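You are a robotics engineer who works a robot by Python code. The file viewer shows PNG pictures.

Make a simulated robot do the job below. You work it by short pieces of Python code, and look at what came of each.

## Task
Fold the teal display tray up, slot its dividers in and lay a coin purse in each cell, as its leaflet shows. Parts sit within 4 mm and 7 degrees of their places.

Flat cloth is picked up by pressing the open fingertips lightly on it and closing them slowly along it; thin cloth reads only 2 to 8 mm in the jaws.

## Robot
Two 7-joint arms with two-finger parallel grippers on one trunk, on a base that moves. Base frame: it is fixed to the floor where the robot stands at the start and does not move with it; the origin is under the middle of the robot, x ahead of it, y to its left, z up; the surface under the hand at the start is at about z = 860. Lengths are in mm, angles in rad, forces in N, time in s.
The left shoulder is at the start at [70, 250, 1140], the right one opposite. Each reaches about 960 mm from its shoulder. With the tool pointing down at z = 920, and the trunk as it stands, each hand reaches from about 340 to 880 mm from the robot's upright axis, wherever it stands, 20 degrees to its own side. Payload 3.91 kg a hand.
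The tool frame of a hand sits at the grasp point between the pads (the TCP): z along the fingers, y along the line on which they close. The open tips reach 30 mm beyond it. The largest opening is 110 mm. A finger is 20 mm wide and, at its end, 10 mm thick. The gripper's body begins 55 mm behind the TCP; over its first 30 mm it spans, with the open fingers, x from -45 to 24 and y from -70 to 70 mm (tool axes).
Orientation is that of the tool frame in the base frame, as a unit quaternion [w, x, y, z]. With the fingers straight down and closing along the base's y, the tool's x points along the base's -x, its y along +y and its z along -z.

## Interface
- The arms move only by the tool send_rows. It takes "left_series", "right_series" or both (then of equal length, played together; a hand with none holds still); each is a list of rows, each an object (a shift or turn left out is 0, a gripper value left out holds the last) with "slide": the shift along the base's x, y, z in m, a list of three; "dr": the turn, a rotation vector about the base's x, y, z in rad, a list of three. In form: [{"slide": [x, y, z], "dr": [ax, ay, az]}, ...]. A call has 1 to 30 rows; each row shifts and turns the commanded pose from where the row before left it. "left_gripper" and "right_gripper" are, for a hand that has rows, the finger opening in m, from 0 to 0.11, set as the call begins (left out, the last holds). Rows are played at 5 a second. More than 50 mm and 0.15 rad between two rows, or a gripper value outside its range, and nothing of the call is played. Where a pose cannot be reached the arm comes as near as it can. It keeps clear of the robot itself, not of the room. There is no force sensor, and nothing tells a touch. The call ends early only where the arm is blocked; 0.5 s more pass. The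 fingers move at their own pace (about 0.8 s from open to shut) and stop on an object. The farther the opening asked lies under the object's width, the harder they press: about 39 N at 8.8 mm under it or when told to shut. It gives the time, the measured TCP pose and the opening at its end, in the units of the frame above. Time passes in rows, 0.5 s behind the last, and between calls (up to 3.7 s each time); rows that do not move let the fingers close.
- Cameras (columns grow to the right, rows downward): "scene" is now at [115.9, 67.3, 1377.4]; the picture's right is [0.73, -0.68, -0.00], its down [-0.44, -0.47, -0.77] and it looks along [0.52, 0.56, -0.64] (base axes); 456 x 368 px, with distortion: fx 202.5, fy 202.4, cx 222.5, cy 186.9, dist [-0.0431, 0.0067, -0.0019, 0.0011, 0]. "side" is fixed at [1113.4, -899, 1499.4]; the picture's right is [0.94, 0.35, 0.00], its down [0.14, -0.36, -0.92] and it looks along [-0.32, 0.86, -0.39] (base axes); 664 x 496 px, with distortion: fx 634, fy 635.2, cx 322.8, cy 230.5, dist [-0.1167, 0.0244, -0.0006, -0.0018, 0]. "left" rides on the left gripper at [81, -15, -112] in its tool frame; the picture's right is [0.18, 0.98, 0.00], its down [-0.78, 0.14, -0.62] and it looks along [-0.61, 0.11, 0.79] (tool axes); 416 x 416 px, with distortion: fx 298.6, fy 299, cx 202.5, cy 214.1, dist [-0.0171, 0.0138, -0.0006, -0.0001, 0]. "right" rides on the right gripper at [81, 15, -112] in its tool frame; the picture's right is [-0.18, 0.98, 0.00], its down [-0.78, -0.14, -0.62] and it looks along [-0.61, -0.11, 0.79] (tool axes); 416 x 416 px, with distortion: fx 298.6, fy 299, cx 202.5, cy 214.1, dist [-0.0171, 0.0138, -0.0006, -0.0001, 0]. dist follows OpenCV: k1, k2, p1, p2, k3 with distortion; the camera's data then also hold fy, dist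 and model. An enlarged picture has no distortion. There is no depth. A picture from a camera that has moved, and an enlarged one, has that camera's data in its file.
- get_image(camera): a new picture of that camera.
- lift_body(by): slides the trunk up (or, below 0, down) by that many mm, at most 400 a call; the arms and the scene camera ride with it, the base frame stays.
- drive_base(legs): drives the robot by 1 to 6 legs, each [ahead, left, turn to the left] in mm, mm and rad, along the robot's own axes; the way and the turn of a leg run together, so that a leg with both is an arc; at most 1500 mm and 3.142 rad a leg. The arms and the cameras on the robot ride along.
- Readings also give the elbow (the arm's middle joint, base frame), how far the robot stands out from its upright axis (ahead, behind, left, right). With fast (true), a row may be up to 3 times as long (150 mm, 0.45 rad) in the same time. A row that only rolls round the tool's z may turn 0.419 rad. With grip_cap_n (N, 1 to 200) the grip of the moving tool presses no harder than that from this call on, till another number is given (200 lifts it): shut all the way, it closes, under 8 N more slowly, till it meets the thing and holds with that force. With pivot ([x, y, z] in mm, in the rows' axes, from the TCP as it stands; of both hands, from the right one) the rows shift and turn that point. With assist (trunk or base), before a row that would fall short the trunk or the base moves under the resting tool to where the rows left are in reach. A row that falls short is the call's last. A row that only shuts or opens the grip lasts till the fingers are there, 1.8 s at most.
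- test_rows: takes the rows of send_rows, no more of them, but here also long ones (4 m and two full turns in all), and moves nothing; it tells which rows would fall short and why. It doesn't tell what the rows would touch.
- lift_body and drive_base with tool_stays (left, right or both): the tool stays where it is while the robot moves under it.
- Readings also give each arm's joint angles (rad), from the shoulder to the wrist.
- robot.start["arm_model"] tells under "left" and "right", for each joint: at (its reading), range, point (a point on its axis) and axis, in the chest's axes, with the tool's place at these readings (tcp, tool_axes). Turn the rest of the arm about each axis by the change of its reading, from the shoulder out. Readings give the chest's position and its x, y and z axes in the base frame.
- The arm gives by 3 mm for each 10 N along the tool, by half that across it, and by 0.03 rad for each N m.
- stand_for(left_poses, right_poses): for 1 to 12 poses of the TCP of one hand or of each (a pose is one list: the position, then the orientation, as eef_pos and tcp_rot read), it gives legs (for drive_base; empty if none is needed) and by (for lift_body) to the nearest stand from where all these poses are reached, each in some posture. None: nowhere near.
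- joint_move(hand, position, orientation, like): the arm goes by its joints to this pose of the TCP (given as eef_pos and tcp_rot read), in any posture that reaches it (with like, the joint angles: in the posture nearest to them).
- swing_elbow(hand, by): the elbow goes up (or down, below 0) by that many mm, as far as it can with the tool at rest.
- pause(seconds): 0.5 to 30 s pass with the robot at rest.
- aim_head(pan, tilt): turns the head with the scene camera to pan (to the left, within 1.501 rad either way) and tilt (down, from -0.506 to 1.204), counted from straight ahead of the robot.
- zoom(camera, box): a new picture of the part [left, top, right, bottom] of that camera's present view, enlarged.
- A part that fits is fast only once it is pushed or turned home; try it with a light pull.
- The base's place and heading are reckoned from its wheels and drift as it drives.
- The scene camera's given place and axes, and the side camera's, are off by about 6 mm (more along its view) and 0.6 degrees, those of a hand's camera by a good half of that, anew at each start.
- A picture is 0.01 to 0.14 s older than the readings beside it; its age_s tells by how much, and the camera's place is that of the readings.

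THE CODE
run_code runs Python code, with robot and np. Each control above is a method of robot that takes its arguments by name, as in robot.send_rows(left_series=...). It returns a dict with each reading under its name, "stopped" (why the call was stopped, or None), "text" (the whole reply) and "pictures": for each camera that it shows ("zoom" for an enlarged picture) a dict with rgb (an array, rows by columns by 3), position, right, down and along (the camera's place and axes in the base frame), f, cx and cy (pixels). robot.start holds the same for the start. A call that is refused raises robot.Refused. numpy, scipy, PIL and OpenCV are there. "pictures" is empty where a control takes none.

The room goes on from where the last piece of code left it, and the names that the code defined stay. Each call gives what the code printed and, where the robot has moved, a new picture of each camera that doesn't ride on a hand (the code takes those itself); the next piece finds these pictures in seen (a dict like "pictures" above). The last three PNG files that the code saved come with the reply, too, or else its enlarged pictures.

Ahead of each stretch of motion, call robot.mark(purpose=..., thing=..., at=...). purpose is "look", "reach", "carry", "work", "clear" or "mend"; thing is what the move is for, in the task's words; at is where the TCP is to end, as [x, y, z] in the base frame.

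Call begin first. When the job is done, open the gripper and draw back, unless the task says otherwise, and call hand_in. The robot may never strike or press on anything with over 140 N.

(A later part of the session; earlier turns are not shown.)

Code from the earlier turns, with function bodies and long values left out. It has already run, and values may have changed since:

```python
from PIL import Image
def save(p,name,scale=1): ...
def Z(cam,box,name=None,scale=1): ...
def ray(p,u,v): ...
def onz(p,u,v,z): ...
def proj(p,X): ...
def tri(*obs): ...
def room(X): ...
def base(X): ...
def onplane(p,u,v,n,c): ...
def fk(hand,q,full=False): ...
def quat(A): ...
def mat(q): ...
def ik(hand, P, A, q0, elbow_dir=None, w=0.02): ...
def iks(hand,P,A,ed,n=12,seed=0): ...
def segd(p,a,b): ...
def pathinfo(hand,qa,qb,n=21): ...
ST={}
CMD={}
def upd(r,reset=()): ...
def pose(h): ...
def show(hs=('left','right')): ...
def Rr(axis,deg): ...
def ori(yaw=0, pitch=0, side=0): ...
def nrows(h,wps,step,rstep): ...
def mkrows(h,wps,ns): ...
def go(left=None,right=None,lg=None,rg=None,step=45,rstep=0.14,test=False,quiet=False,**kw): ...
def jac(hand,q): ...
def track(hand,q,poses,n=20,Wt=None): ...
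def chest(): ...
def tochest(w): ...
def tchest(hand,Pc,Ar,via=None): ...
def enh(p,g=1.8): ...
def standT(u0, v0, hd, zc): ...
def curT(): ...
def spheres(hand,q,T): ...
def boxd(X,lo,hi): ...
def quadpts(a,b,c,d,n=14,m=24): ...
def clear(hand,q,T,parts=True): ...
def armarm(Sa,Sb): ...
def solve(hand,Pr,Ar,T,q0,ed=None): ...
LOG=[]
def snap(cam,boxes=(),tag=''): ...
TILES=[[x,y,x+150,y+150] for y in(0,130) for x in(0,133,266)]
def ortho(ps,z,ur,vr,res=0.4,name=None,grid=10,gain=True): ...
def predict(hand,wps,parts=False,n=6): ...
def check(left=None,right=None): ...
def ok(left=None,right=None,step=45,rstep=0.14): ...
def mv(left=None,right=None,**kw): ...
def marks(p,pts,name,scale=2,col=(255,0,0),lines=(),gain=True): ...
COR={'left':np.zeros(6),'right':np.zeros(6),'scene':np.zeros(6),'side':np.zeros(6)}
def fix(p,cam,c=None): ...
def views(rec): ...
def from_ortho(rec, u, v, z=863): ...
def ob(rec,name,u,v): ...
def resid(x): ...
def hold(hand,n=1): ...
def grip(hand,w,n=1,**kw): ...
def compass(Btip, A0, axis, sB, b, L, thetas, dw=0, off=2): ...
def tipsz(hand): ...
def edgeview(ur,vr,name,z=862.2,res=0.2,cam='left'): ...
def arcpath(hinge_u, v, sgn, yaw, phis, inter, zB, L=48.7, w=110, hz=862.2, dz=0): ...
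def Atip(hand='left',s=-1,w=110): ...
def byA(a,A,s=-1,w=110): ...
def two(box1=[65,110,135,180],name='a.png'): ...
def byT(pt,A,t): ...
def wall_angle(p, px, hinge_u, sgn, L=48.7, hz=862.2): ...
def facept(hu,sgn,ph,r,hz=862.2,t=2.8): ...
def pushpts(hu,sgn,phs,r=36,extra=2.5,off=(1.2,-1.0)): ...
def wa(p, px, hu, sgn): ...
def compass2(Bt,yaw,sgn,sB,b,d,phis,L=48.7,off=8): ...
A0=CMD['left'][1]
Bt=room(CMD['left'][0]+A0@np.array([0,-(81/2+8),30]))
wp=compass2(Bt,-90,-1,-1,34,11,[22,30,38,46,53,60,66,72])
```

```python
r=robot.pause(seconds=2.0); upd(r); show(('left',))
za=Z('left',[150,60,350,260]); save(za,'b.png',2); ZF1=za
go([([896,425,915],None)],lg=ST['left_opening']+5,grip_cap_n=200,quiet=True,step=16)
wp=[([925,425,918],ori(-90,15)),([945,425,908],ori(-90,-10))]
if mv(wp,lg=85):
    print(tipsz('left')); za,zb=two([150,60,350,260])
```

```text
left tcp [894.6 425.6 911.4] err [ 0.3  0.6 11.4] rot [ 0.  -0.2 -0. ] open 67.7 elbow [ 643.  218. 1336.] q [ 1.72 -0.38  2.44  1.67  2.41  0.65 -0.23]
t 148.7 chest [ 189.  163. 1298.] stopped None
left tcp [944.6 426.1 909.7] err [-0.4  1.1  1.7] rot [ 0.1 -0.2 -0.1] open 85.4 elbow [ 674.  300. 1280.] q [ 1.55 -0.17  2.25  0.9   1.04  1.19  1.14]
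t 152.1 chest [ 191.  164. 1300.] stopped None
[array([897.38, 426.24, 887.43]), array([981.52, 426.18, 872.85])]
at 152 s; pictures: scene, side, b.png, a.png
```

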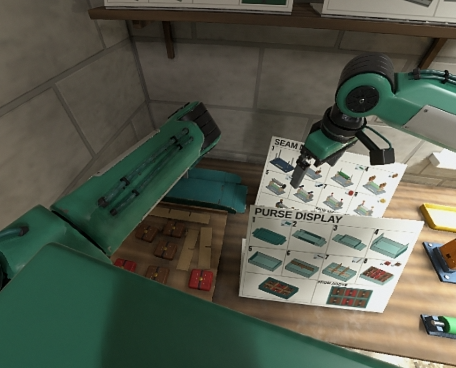

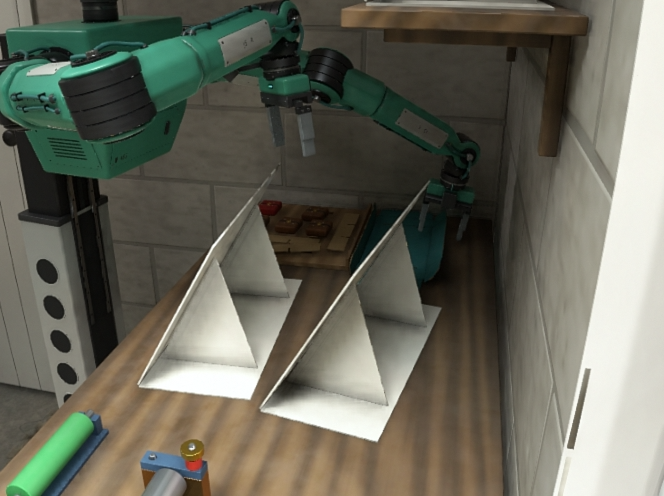

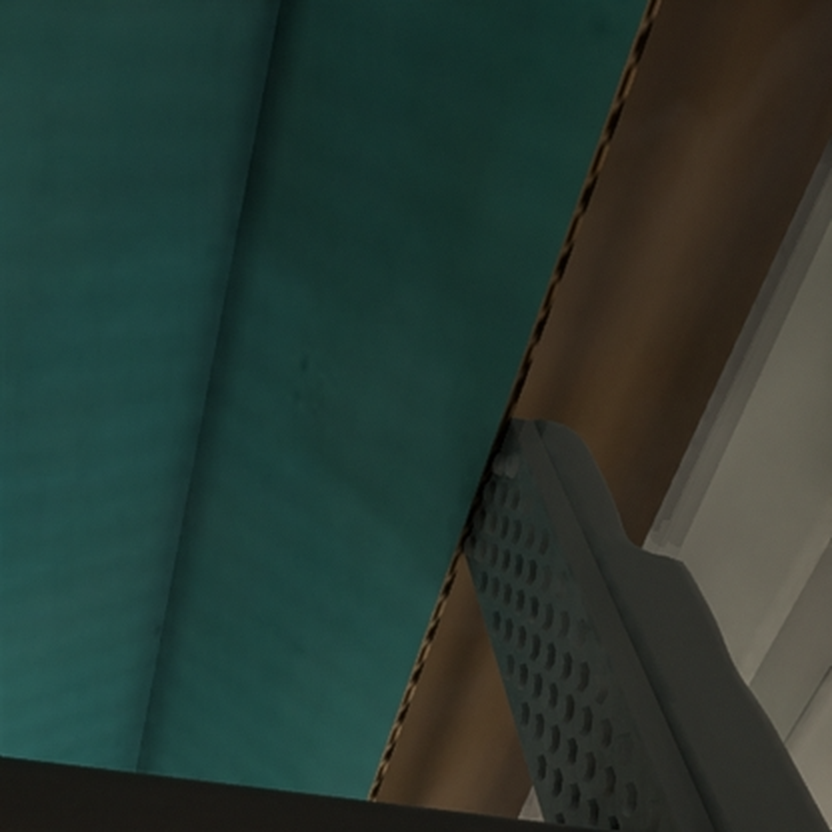

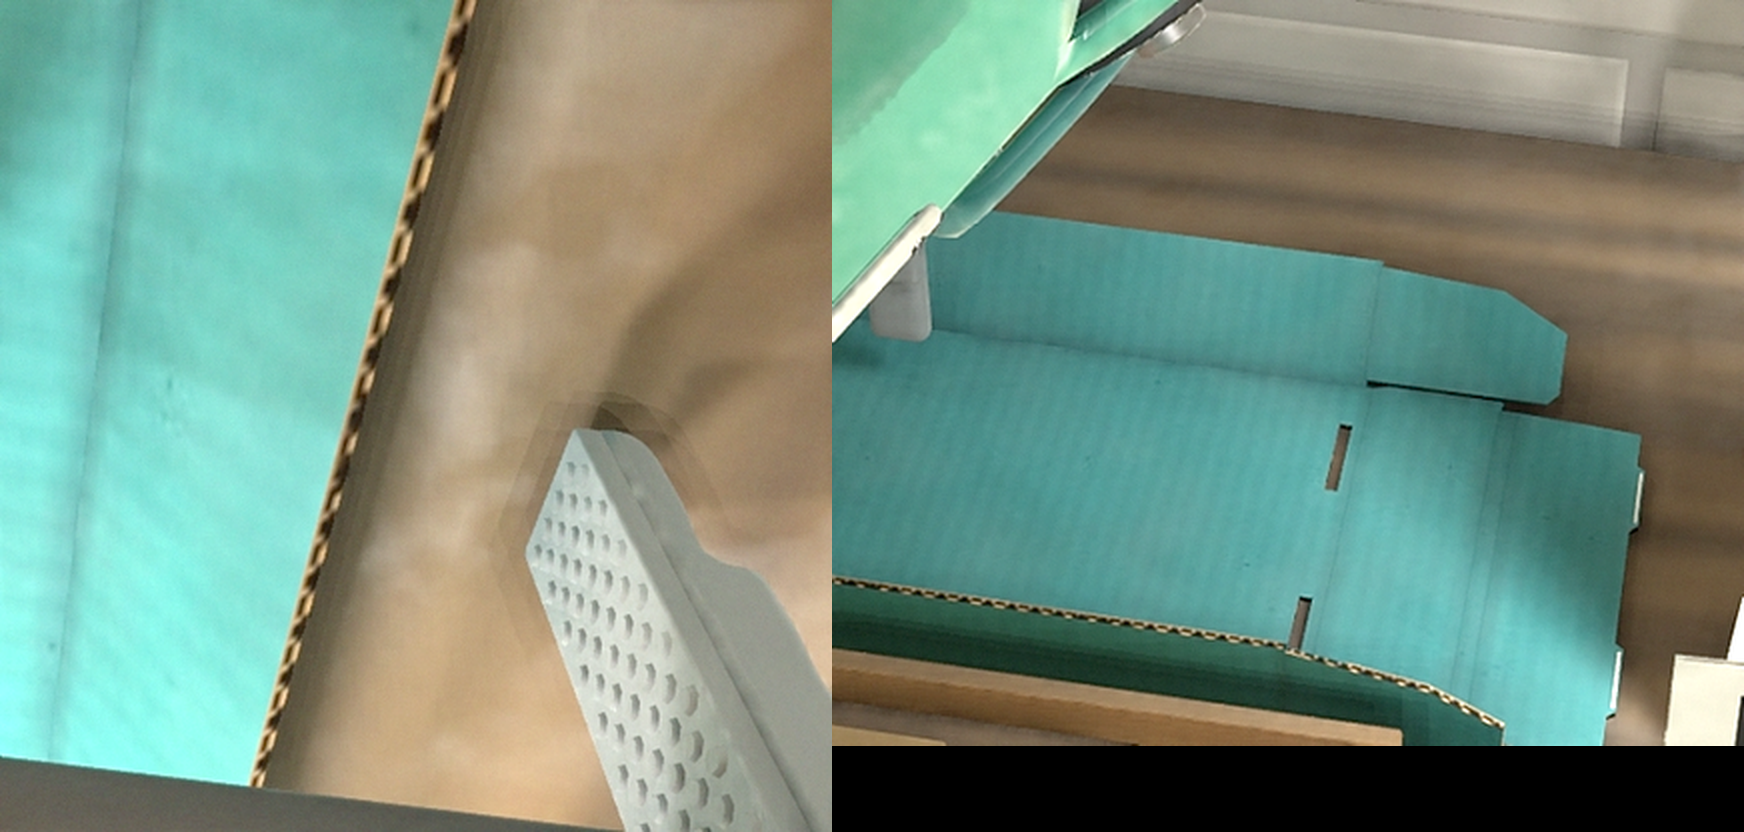

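```python
p=fix(ZF1,'left'); hu=room(onz(p,216/2,350/2,862.2))[0]; print(hu,wa(p,(535/2,350/2),hu+1,-1))
p=fix(za,'left'); X=room(onz(p,100/2,350/2,862.2)); print(X,room(onz(p,52/2,750/2,862.2)),wa(p,(374/2,350/2),X[0]+0.4,-1))
for lam,hu_ in ((25,915),(28,915),(20,915)):
    f=np.radians(90-lam); tip=[hu_+16*np.cos(f),425,860.8+16*np.sin(f)]
    print(lam,ok([byT(tip,ori(-90,-lam),[0,0,30])]))
for v in (425,450,470):
  for ang in (135,146):
    wp=[]
    for ph in (80,100,120,ang):
        f=np.radians(ph); wp.append(byT([935+16*np.cos(f),v,860.8+16*np.sin(f)],ori(-90,ph-90),[0,0,30]))
    print(v,ang,ok(wp))
```

```text
925.7253615620249 [np.float64(79.0), np.float64(28.3)]
[916.96 422.85 862.2 ] [917.42 345.04 862.2 ] [np.float64(43.5), np.float64(-38.7)]
25 True
28 True
20 True
425 135 True
NOT OK: left hand would fall short: row 11 (row 11: joint 2, 5 at its end (1 is at the shoulder); short by 6.0 mm and 0.105 rad; another posture of the arm reaches the last pose; with assist the robot looks for a place from which the rows are in reach)
425 146 False
450 135 True
NOT OK: left hand would fall short: row 11 (row 11: joint 2, 5 at its end (1 is at the shoulder); short by 6.0 mm and 0.105 rad; another posture of the arm reaches the last pose; with assist the robot looks for a place from which the rows are in reach)
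450 146 False
470 135 True
NOT OK: left hand would fall short: row 12 (row 12: joint 2, 5 at its end (1 is at the shoulder); short by 7.0 mm and 0.122 rad; another posture of the arm reaches the last pose; with assist the robot looks for a place from which the rows are in reach)
470 146 False
at 152 s; pictures: scene, side
```

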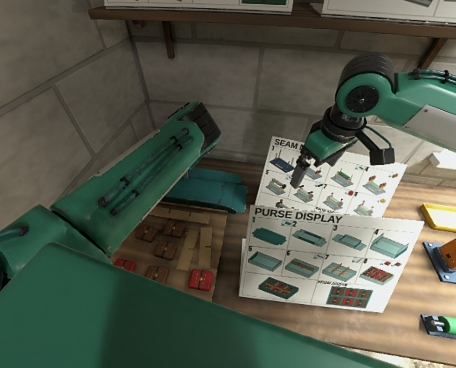

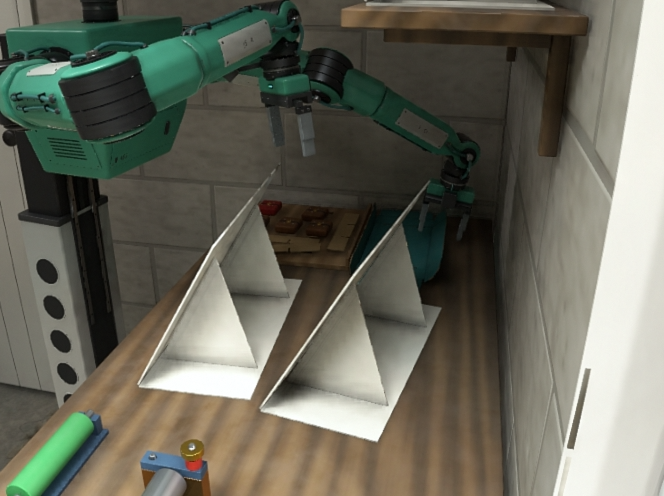

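```python
def pinchpose(hu,v,ph,r,dz=0):
    f=np.radians(ph); return byT([hu+r*np.cos(f),v,860.8+r*np.sin(f)+dz],ori(-90,ph-90),[0,0,30])
robot.mark(purpose='work',thing='far long wall of the display tray',at=list(base(pinchpose(937,425,135,22)[0])))
wp=[pinchpose(920,425,75,22,-1)]
if mv(wp,lg=75):
    grip('left',0,grip_cap_n=30)
    za,zb=two([100,60,300,260])
```

```text
left tcp [932.  425.7 911.3] err [-1.5  0.7  1.3] rot [-0.2 -0.1 -0.1] open 75.6 elbow [ 677.  300. 1275.] q [ 1.54 -0.16  2.24  0.86  1.    1.28  1.16]
t 153.3 chest [ 192.  164. 1300.] stopped None
left tcp [931.7 424.7 915.3] err [-1.7 -0.3  5.3] rot [0.1 0.3 0.1] open 7.8 elbow [ 674.  300. 1274.] q [ 1.53 -0.16  2.24  0.85  1.    1.3   1.17]
t 155.6 chest [ 191.  165. 1300.] stopped None
at 156 s; pictures: scene, side, a.png
```

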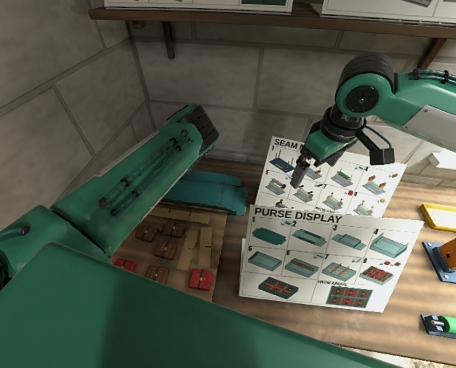

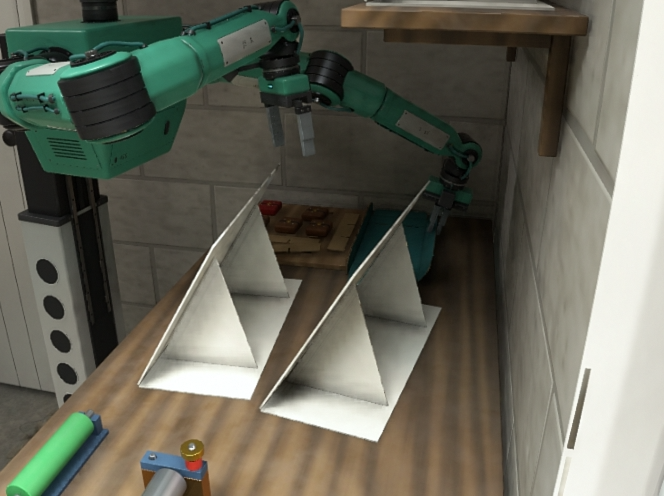

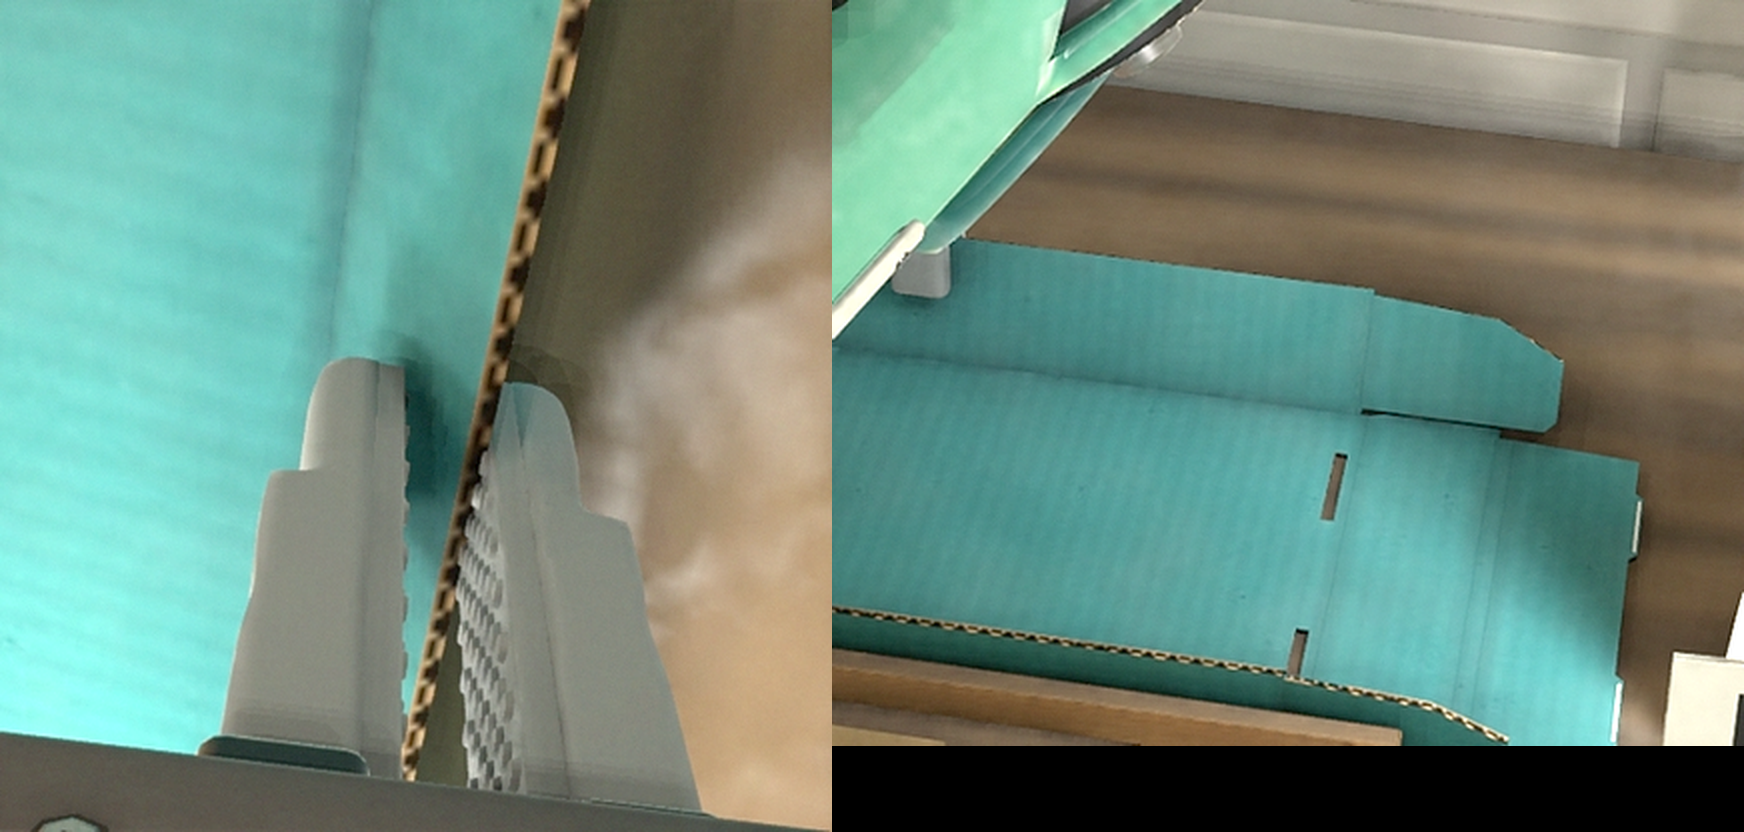

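```python
print(TILES, COR)
show()
pl=robot.get_image(camera='left')['pictures']['left']
ps=robot.get_image(camera='scene')['pictures']['scene']
pd=robot.get_image(camera='side')['pictures']['side']
Image.fromarray(pl['rgb']).resize((832,832),Image.LANCZOS).save('l.png')
Image.fromarray(ps['rgb']).resize((1368,1104),Image.LANCZOS).save('s.png')
Image.fromarray(pd['rgb']).resize((1328,992),Image.LANCZOS).save('d.png')
```

```text
[[0, 0, 150, 150], [133, 0, 283, 150], [266, 0, 416, 150], [0, 130, 150, 280], [133, 130, 283, 280], [266, 130, 416, 280]] {'left': array([-1.39,  3.7 ,  3.05, -4.39,  1.78,  4.6 ]), 'right': array([-1.74, -3.07,  9.5 , -5.17, -0.72,  1.56]), 'scene': array([  0.55,   7.29,  -9.34,   3.12,   0.14, -16.8 ]), 'side': array([0., 0., 0., 0., 0., 0.])}
left tcp [931.7 424.7 915.3] err [-1.7 -0.3  5.3] rot [0.1 0.3 0.1] open 7.8 elbow [ 674.  300. 1274.] q [ 1.53 -0.16  2.24  0.85  1.    1.3   1.17]
right tcp [ 679.    10.9 1220.8] err [-1.   0.9 -0.2] rot [-0.1  0.1 -0.2] open 110.0 elbow [ 540. -335. 1348.] q [ 1.7   0.56 -1.42  1.99  1.62 -1.69  0.56]
t 155.6 chest [ 191.  165. 1300.] stopped None
at 156 s; pictures: l.png, s.png, d.png
```

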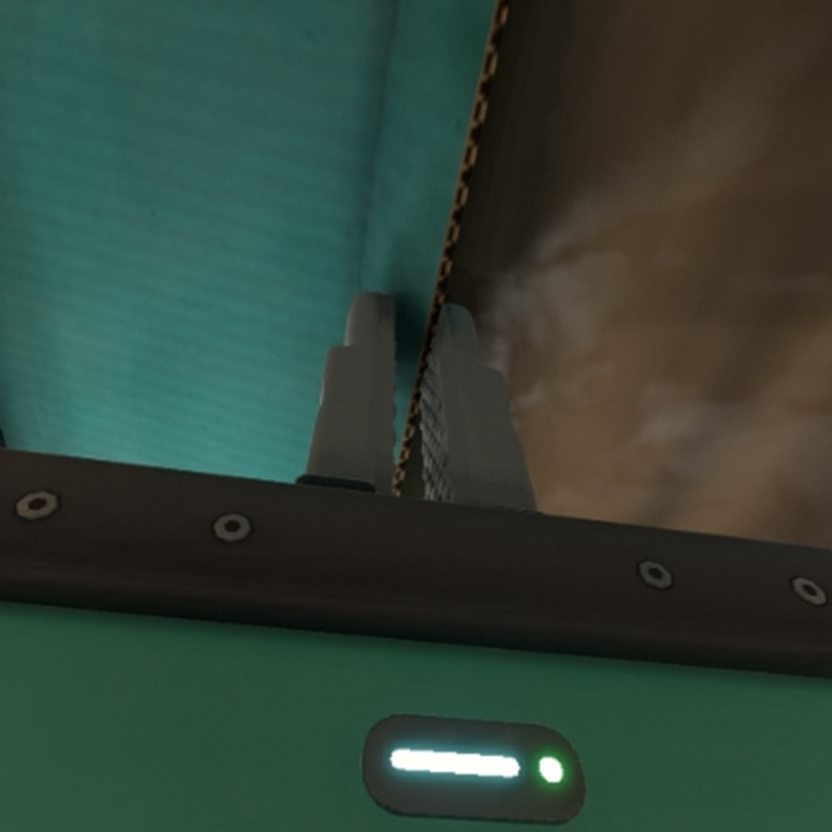

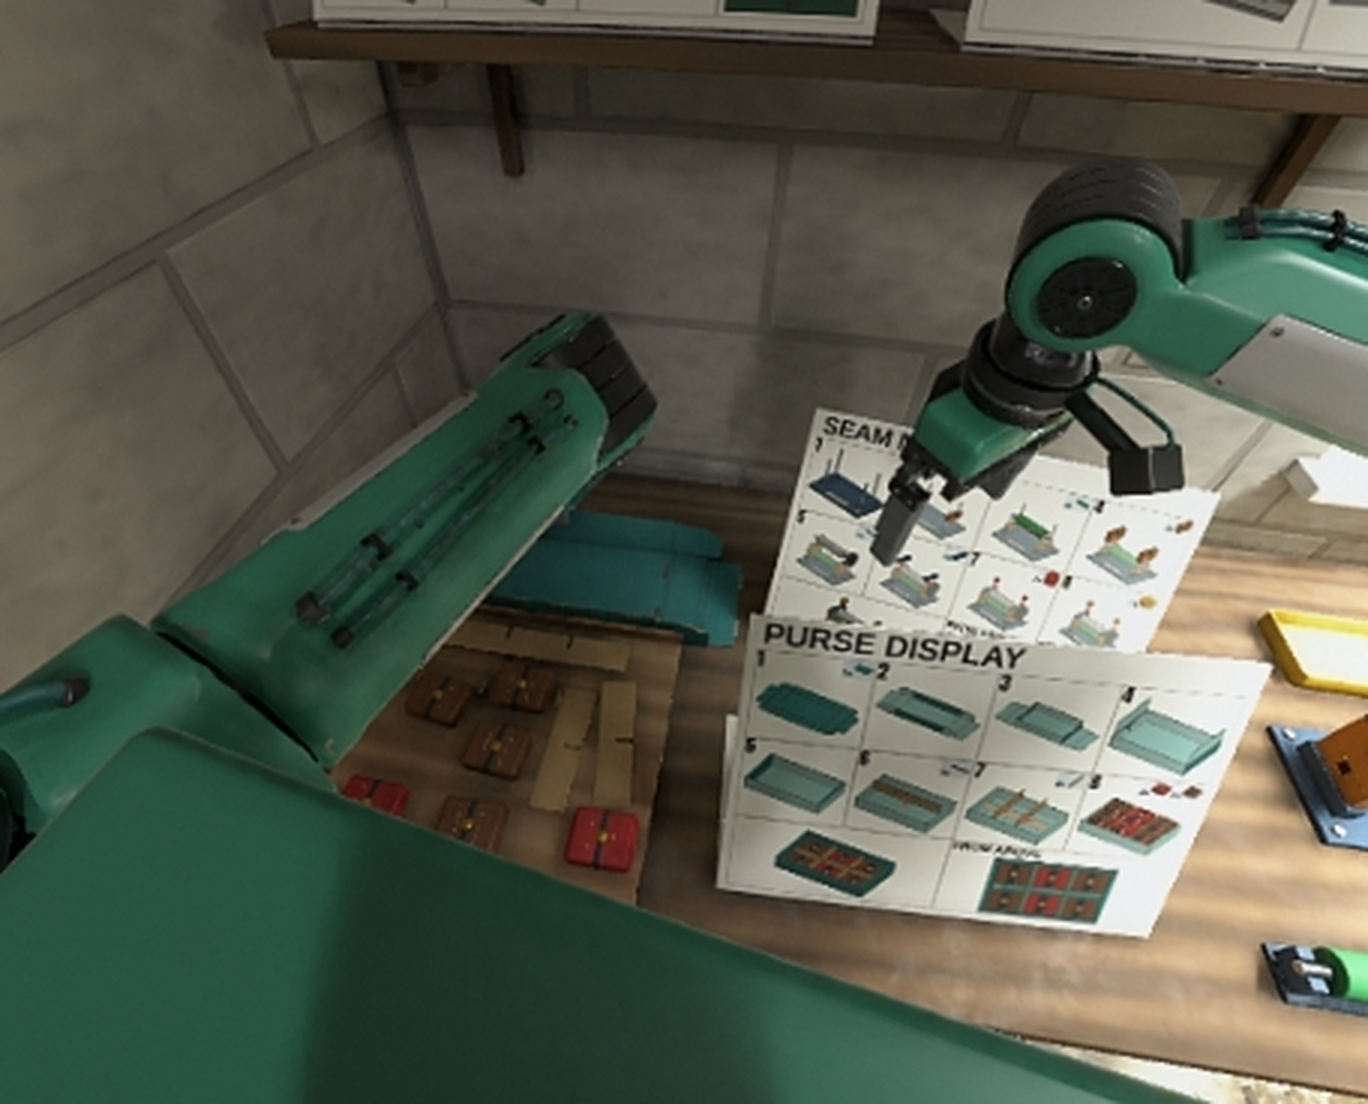

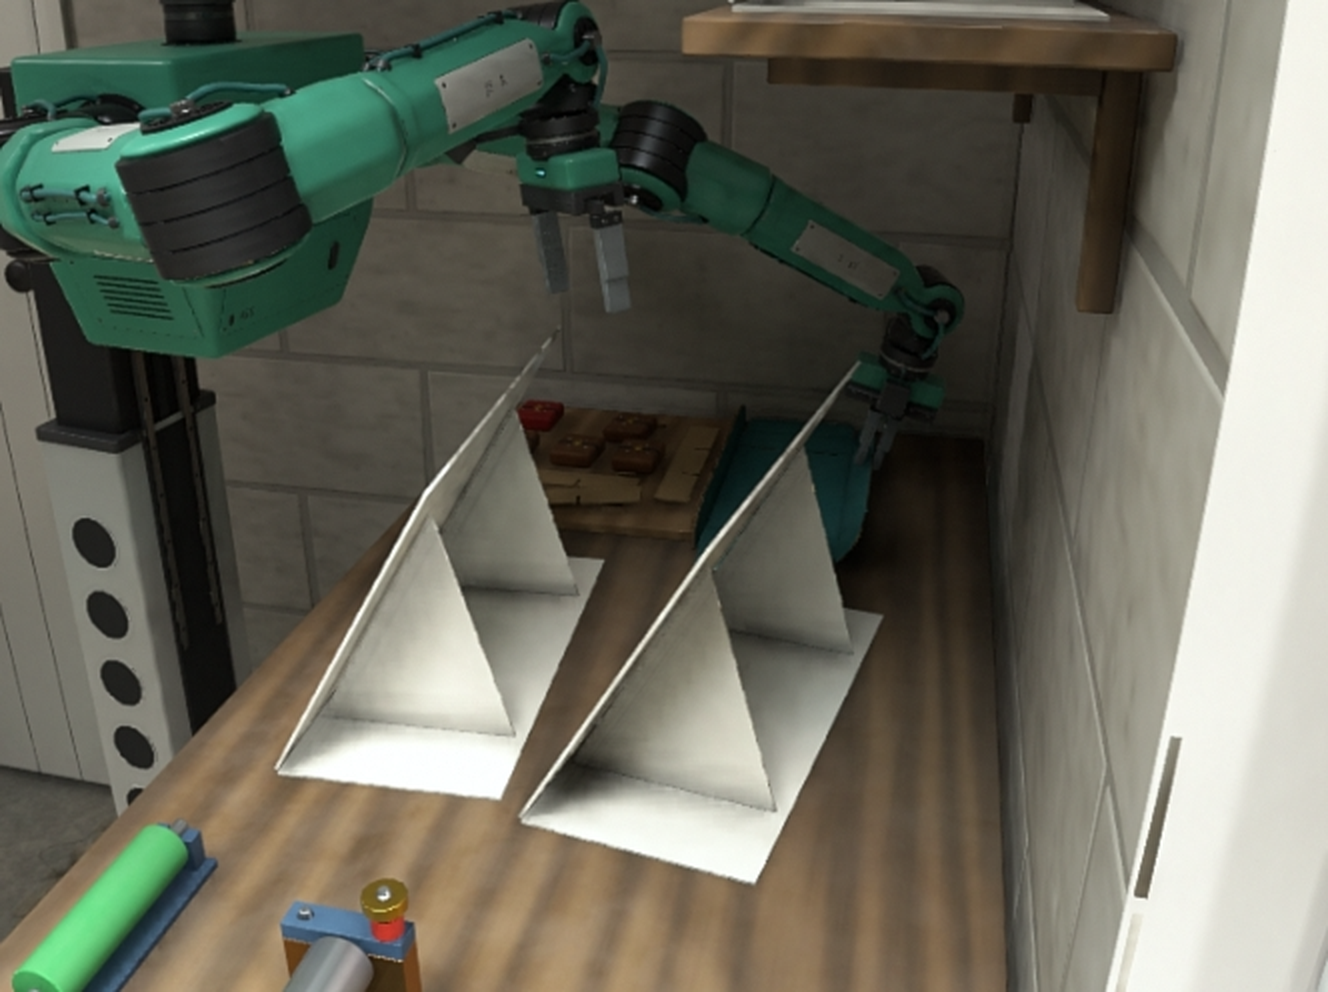

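```python
import time
print([(i,r['cam'],r['tag']) for i,r in enumerate(LOG)])
rec=snap('scene',[[150,190,250,290],[180,150,256,212]],'farpinch')
ortho(views(rec),888,(480,980),(130,520),0.5,'a.png')
zd=Z('side',[240,180,460,290],'d.png',2)
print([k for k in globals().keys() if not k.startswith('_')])
```

```text
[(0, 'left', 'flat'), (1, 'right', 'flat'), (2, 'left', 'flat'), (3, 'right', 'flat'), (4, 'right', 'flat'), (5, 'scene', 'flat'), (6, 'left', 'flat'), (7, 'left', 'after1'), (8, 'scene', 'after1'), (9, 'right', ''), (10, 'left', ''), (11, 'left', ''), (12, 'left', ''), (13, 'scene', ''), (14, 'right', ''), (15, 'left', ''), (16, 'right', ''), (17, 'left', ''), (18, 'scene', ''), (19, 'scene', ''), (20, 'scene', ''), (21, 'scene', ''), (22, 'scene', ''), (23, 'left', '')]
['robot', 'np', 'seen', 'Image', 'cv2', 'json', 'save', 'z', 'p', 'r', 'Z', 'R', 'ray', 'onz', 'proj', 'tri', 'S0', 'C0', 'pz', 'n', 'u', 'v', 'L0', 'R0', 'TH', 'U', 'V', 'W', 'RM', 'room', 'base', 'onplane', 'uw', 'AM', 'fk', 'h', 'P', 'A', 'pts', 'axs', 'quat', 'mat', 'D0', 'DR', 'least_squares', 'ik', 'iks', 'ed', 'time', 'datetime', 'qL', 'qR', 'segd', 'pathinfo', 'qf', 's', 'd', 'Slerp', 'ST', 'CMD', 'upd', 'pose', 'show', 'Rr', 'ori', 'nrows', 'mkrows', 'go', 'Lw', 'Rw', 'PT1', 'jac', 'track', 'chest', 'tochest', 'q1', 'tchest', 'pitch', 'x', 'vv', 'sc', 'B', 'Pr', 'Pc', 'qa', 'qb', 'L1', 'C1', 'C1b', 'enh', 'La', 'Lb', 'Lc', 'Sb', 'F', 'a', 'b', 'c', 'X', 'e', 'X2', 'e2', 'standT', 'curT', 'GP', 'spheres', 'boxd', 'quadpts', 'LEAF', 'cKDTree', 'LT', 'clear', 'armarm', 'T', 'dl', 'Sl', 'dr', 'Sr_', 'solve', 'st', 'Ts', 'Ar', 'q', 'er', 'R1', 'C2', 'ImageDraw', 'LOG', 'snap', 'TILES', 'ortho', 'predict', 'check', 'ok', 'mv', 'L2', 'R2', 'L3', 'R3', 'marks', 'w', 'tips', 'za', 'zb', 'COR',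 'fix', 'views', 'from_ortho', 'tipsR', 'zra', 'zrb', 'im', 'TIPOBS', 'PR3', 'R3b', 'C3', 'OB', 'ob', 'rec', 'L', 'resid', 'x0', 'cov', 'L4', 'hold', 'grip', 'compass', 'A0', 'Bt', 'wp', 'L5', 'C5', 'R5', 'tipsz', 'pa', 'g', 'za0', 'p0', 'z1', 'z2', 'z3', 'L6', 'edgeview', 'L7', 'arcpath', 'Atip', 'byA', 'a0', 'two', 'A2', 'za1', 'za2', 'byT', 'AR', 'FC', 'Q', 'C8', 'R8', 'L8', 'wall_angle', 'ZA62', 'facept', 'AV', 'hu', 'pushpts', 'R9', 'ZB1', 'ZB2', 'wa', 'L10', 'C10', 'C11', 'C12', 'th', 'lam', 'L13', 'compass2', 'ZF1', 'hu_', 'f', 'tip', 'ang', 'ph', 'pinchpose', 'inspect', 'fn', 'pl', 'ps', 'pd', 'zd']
at 156 s; pictures: a.png, d.png
```

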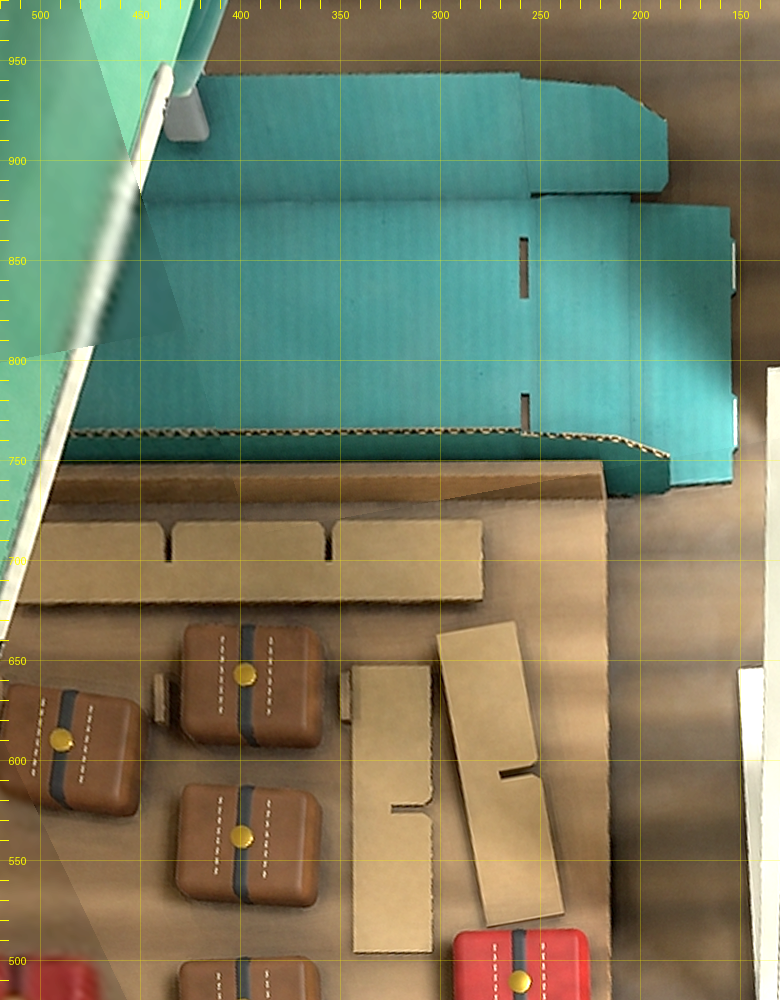

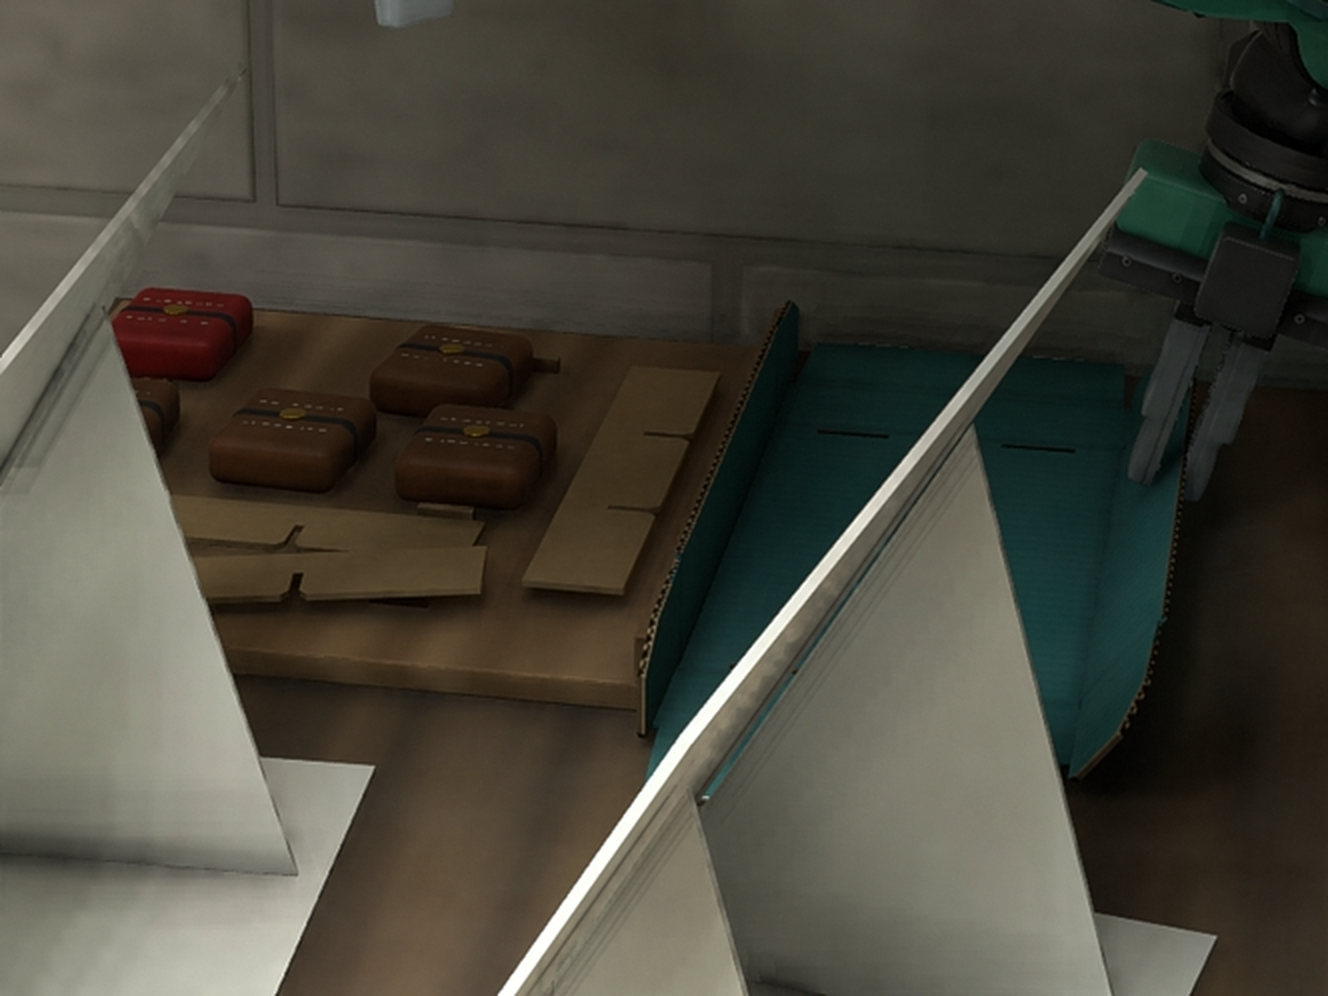

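```python
def tippose(u,v,z,th): return byT([u,v,z],ori(-90,th-90),[0,0,30])
wp=[tippose(923,425,887.5,82),tippose(921.5,425,890.5,90),tippose(921,425,892,98),tippose(921,425,892,106),tippose(921,425,891,113),tippose(921,425,889.5,120),tippose(921,425,887.5,126)]
check(left=wp)
robot.mark(purpose='work',thing='far long wall of the teal tray',at=list(base(wp[-1][0])))
mv(left=wp,lg=0,rstep=0.08,grip_cap_n=200)
za,zb=two([150,130,270,250])
zd=Z('side',[340,180,460,290],'d.png',1.5)
```

```text
left q_end [ 1.7  -0.37  2.44  1.64  2.46  0.65 -0.25] {}
arm-arm 52
left tcp [902.  426.1 913.1] err [-1.3  1.1  1.3] rot [ 0.2  0.1 -0.3] open 1.6 elbow [ 642.  218. 1336.] q [ 1.7  -0.38  2.43  1.66  2.47  0.66 -0.26]
t 159.1 chest [ 192.  165. 1303.] stopped None
at 159 s; pictures: scene, side, a.png, d.png
```

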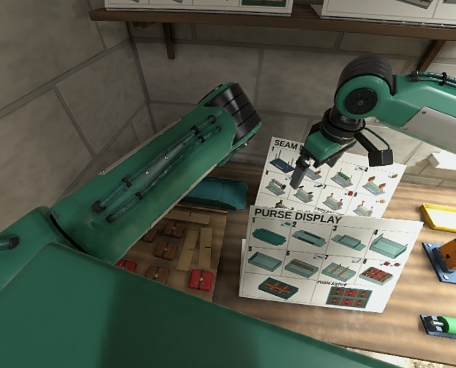

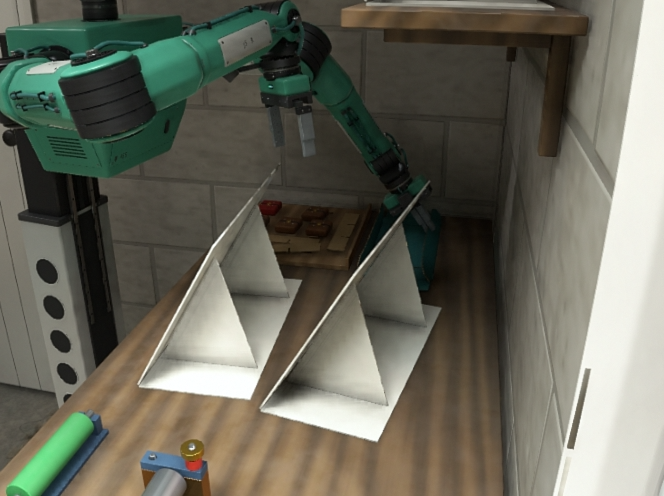

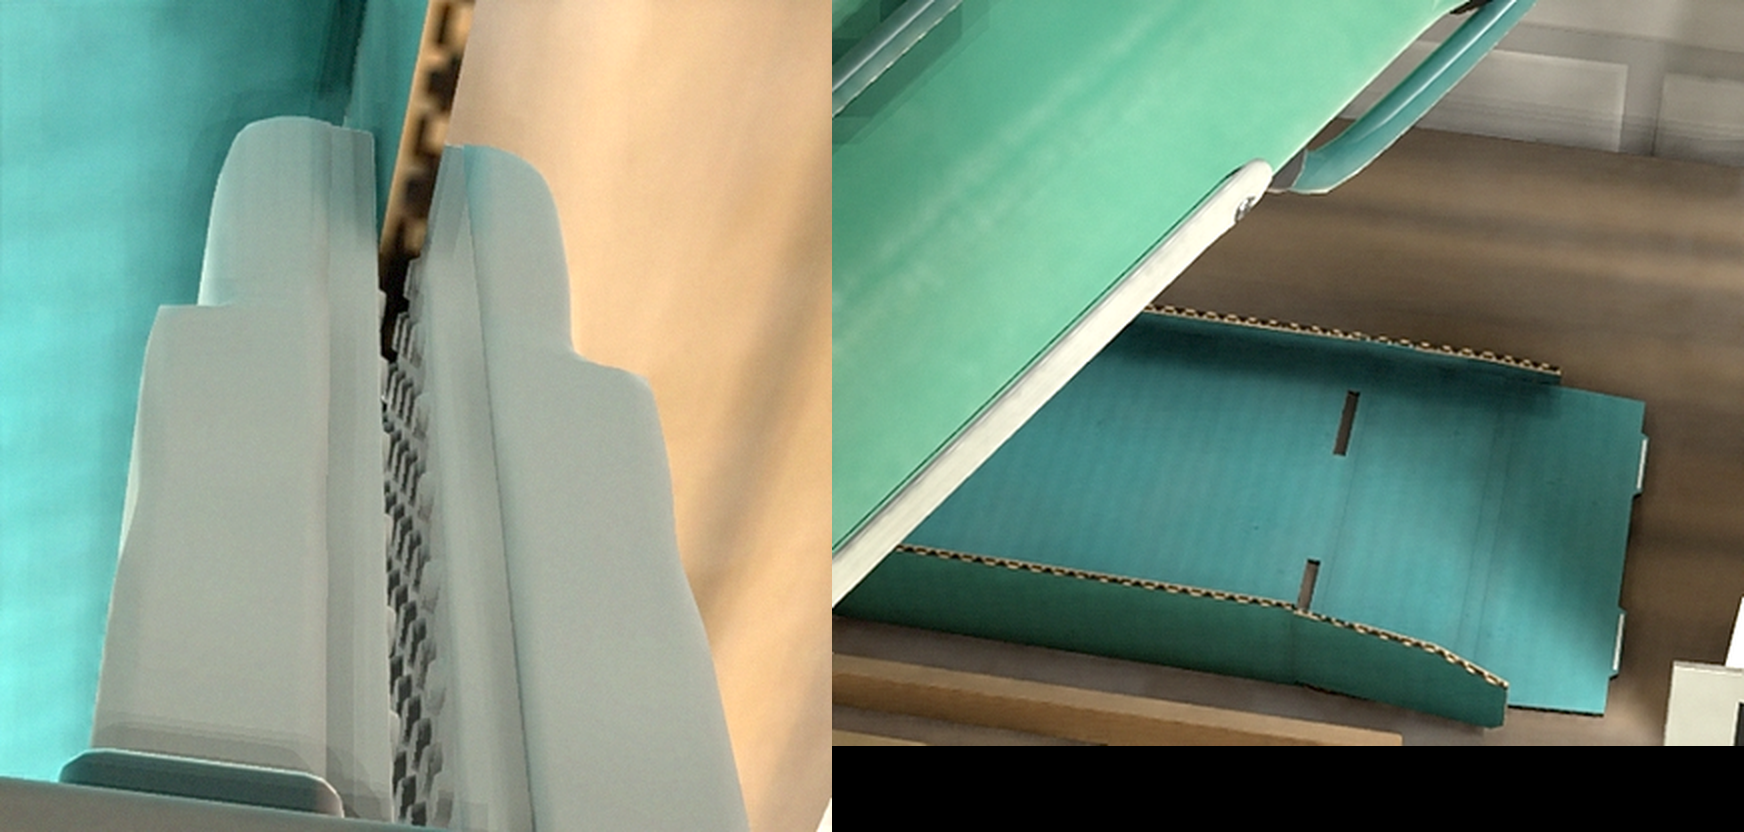

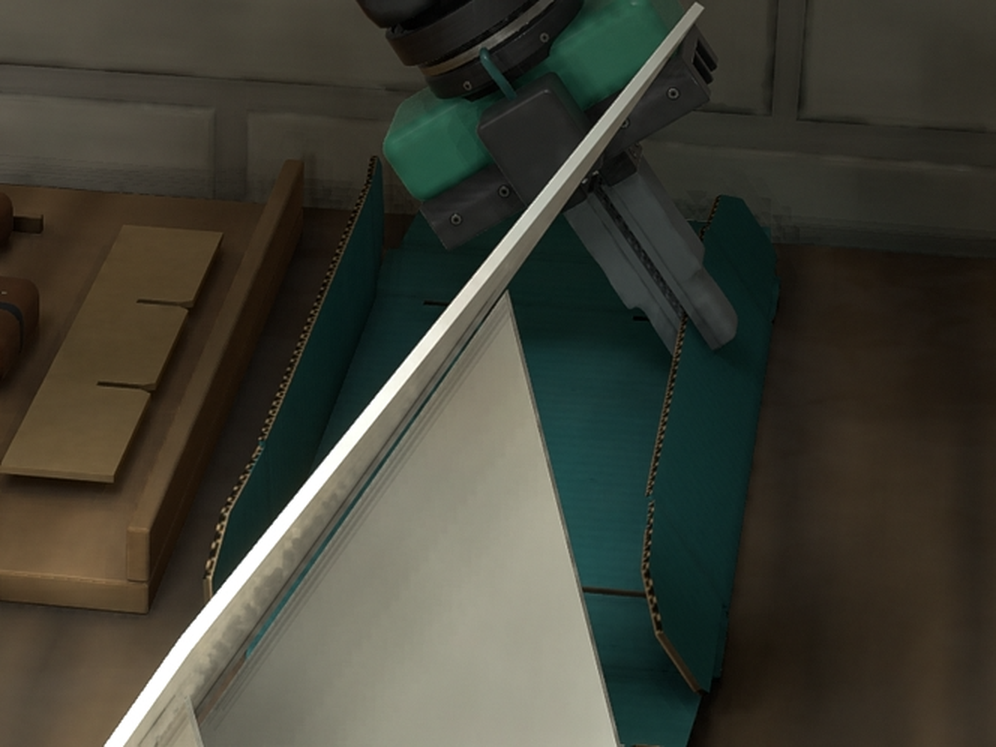

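```python
wp=[tippose(917,425,882,128),tippose(913,425,876,128),tippose(909.5,425,871,128)]
check(left=wp)
robot.mark(purpose='work',thing='far long wall of the teal tray',at=list(base(wp[-1][0])))
mv(left=wp,lg=0,step=4,grip_cap_n=9)
za,zb=two([150,130,270,250])
zd=Z('side',[340,180,460,290],'d.png',1.5)
print(tipsz('left'))
```

```text
left q_end [ 1.64 -0.4   2.41  1.66  2.6   0.7  -0.32] {}
arm-arm 43
left tcp [893.3 425.6 904.4] err [2.2 0.6 9.8] rot [-0.  -1.3 -0.4] open 4.9 elbow [ 639.  206. 1317.] q [ 1.65 -0.41  2.4   1.69  2.62  0.73 -0.33]
t 160.9 chest [ 189.  162. 1304.] stopped None
[array([910.36, 425.52, 879.62]), array([914.16, 425.49, 882.72])]
at 161 s; pictures: scene, side, a.png, d.png
```

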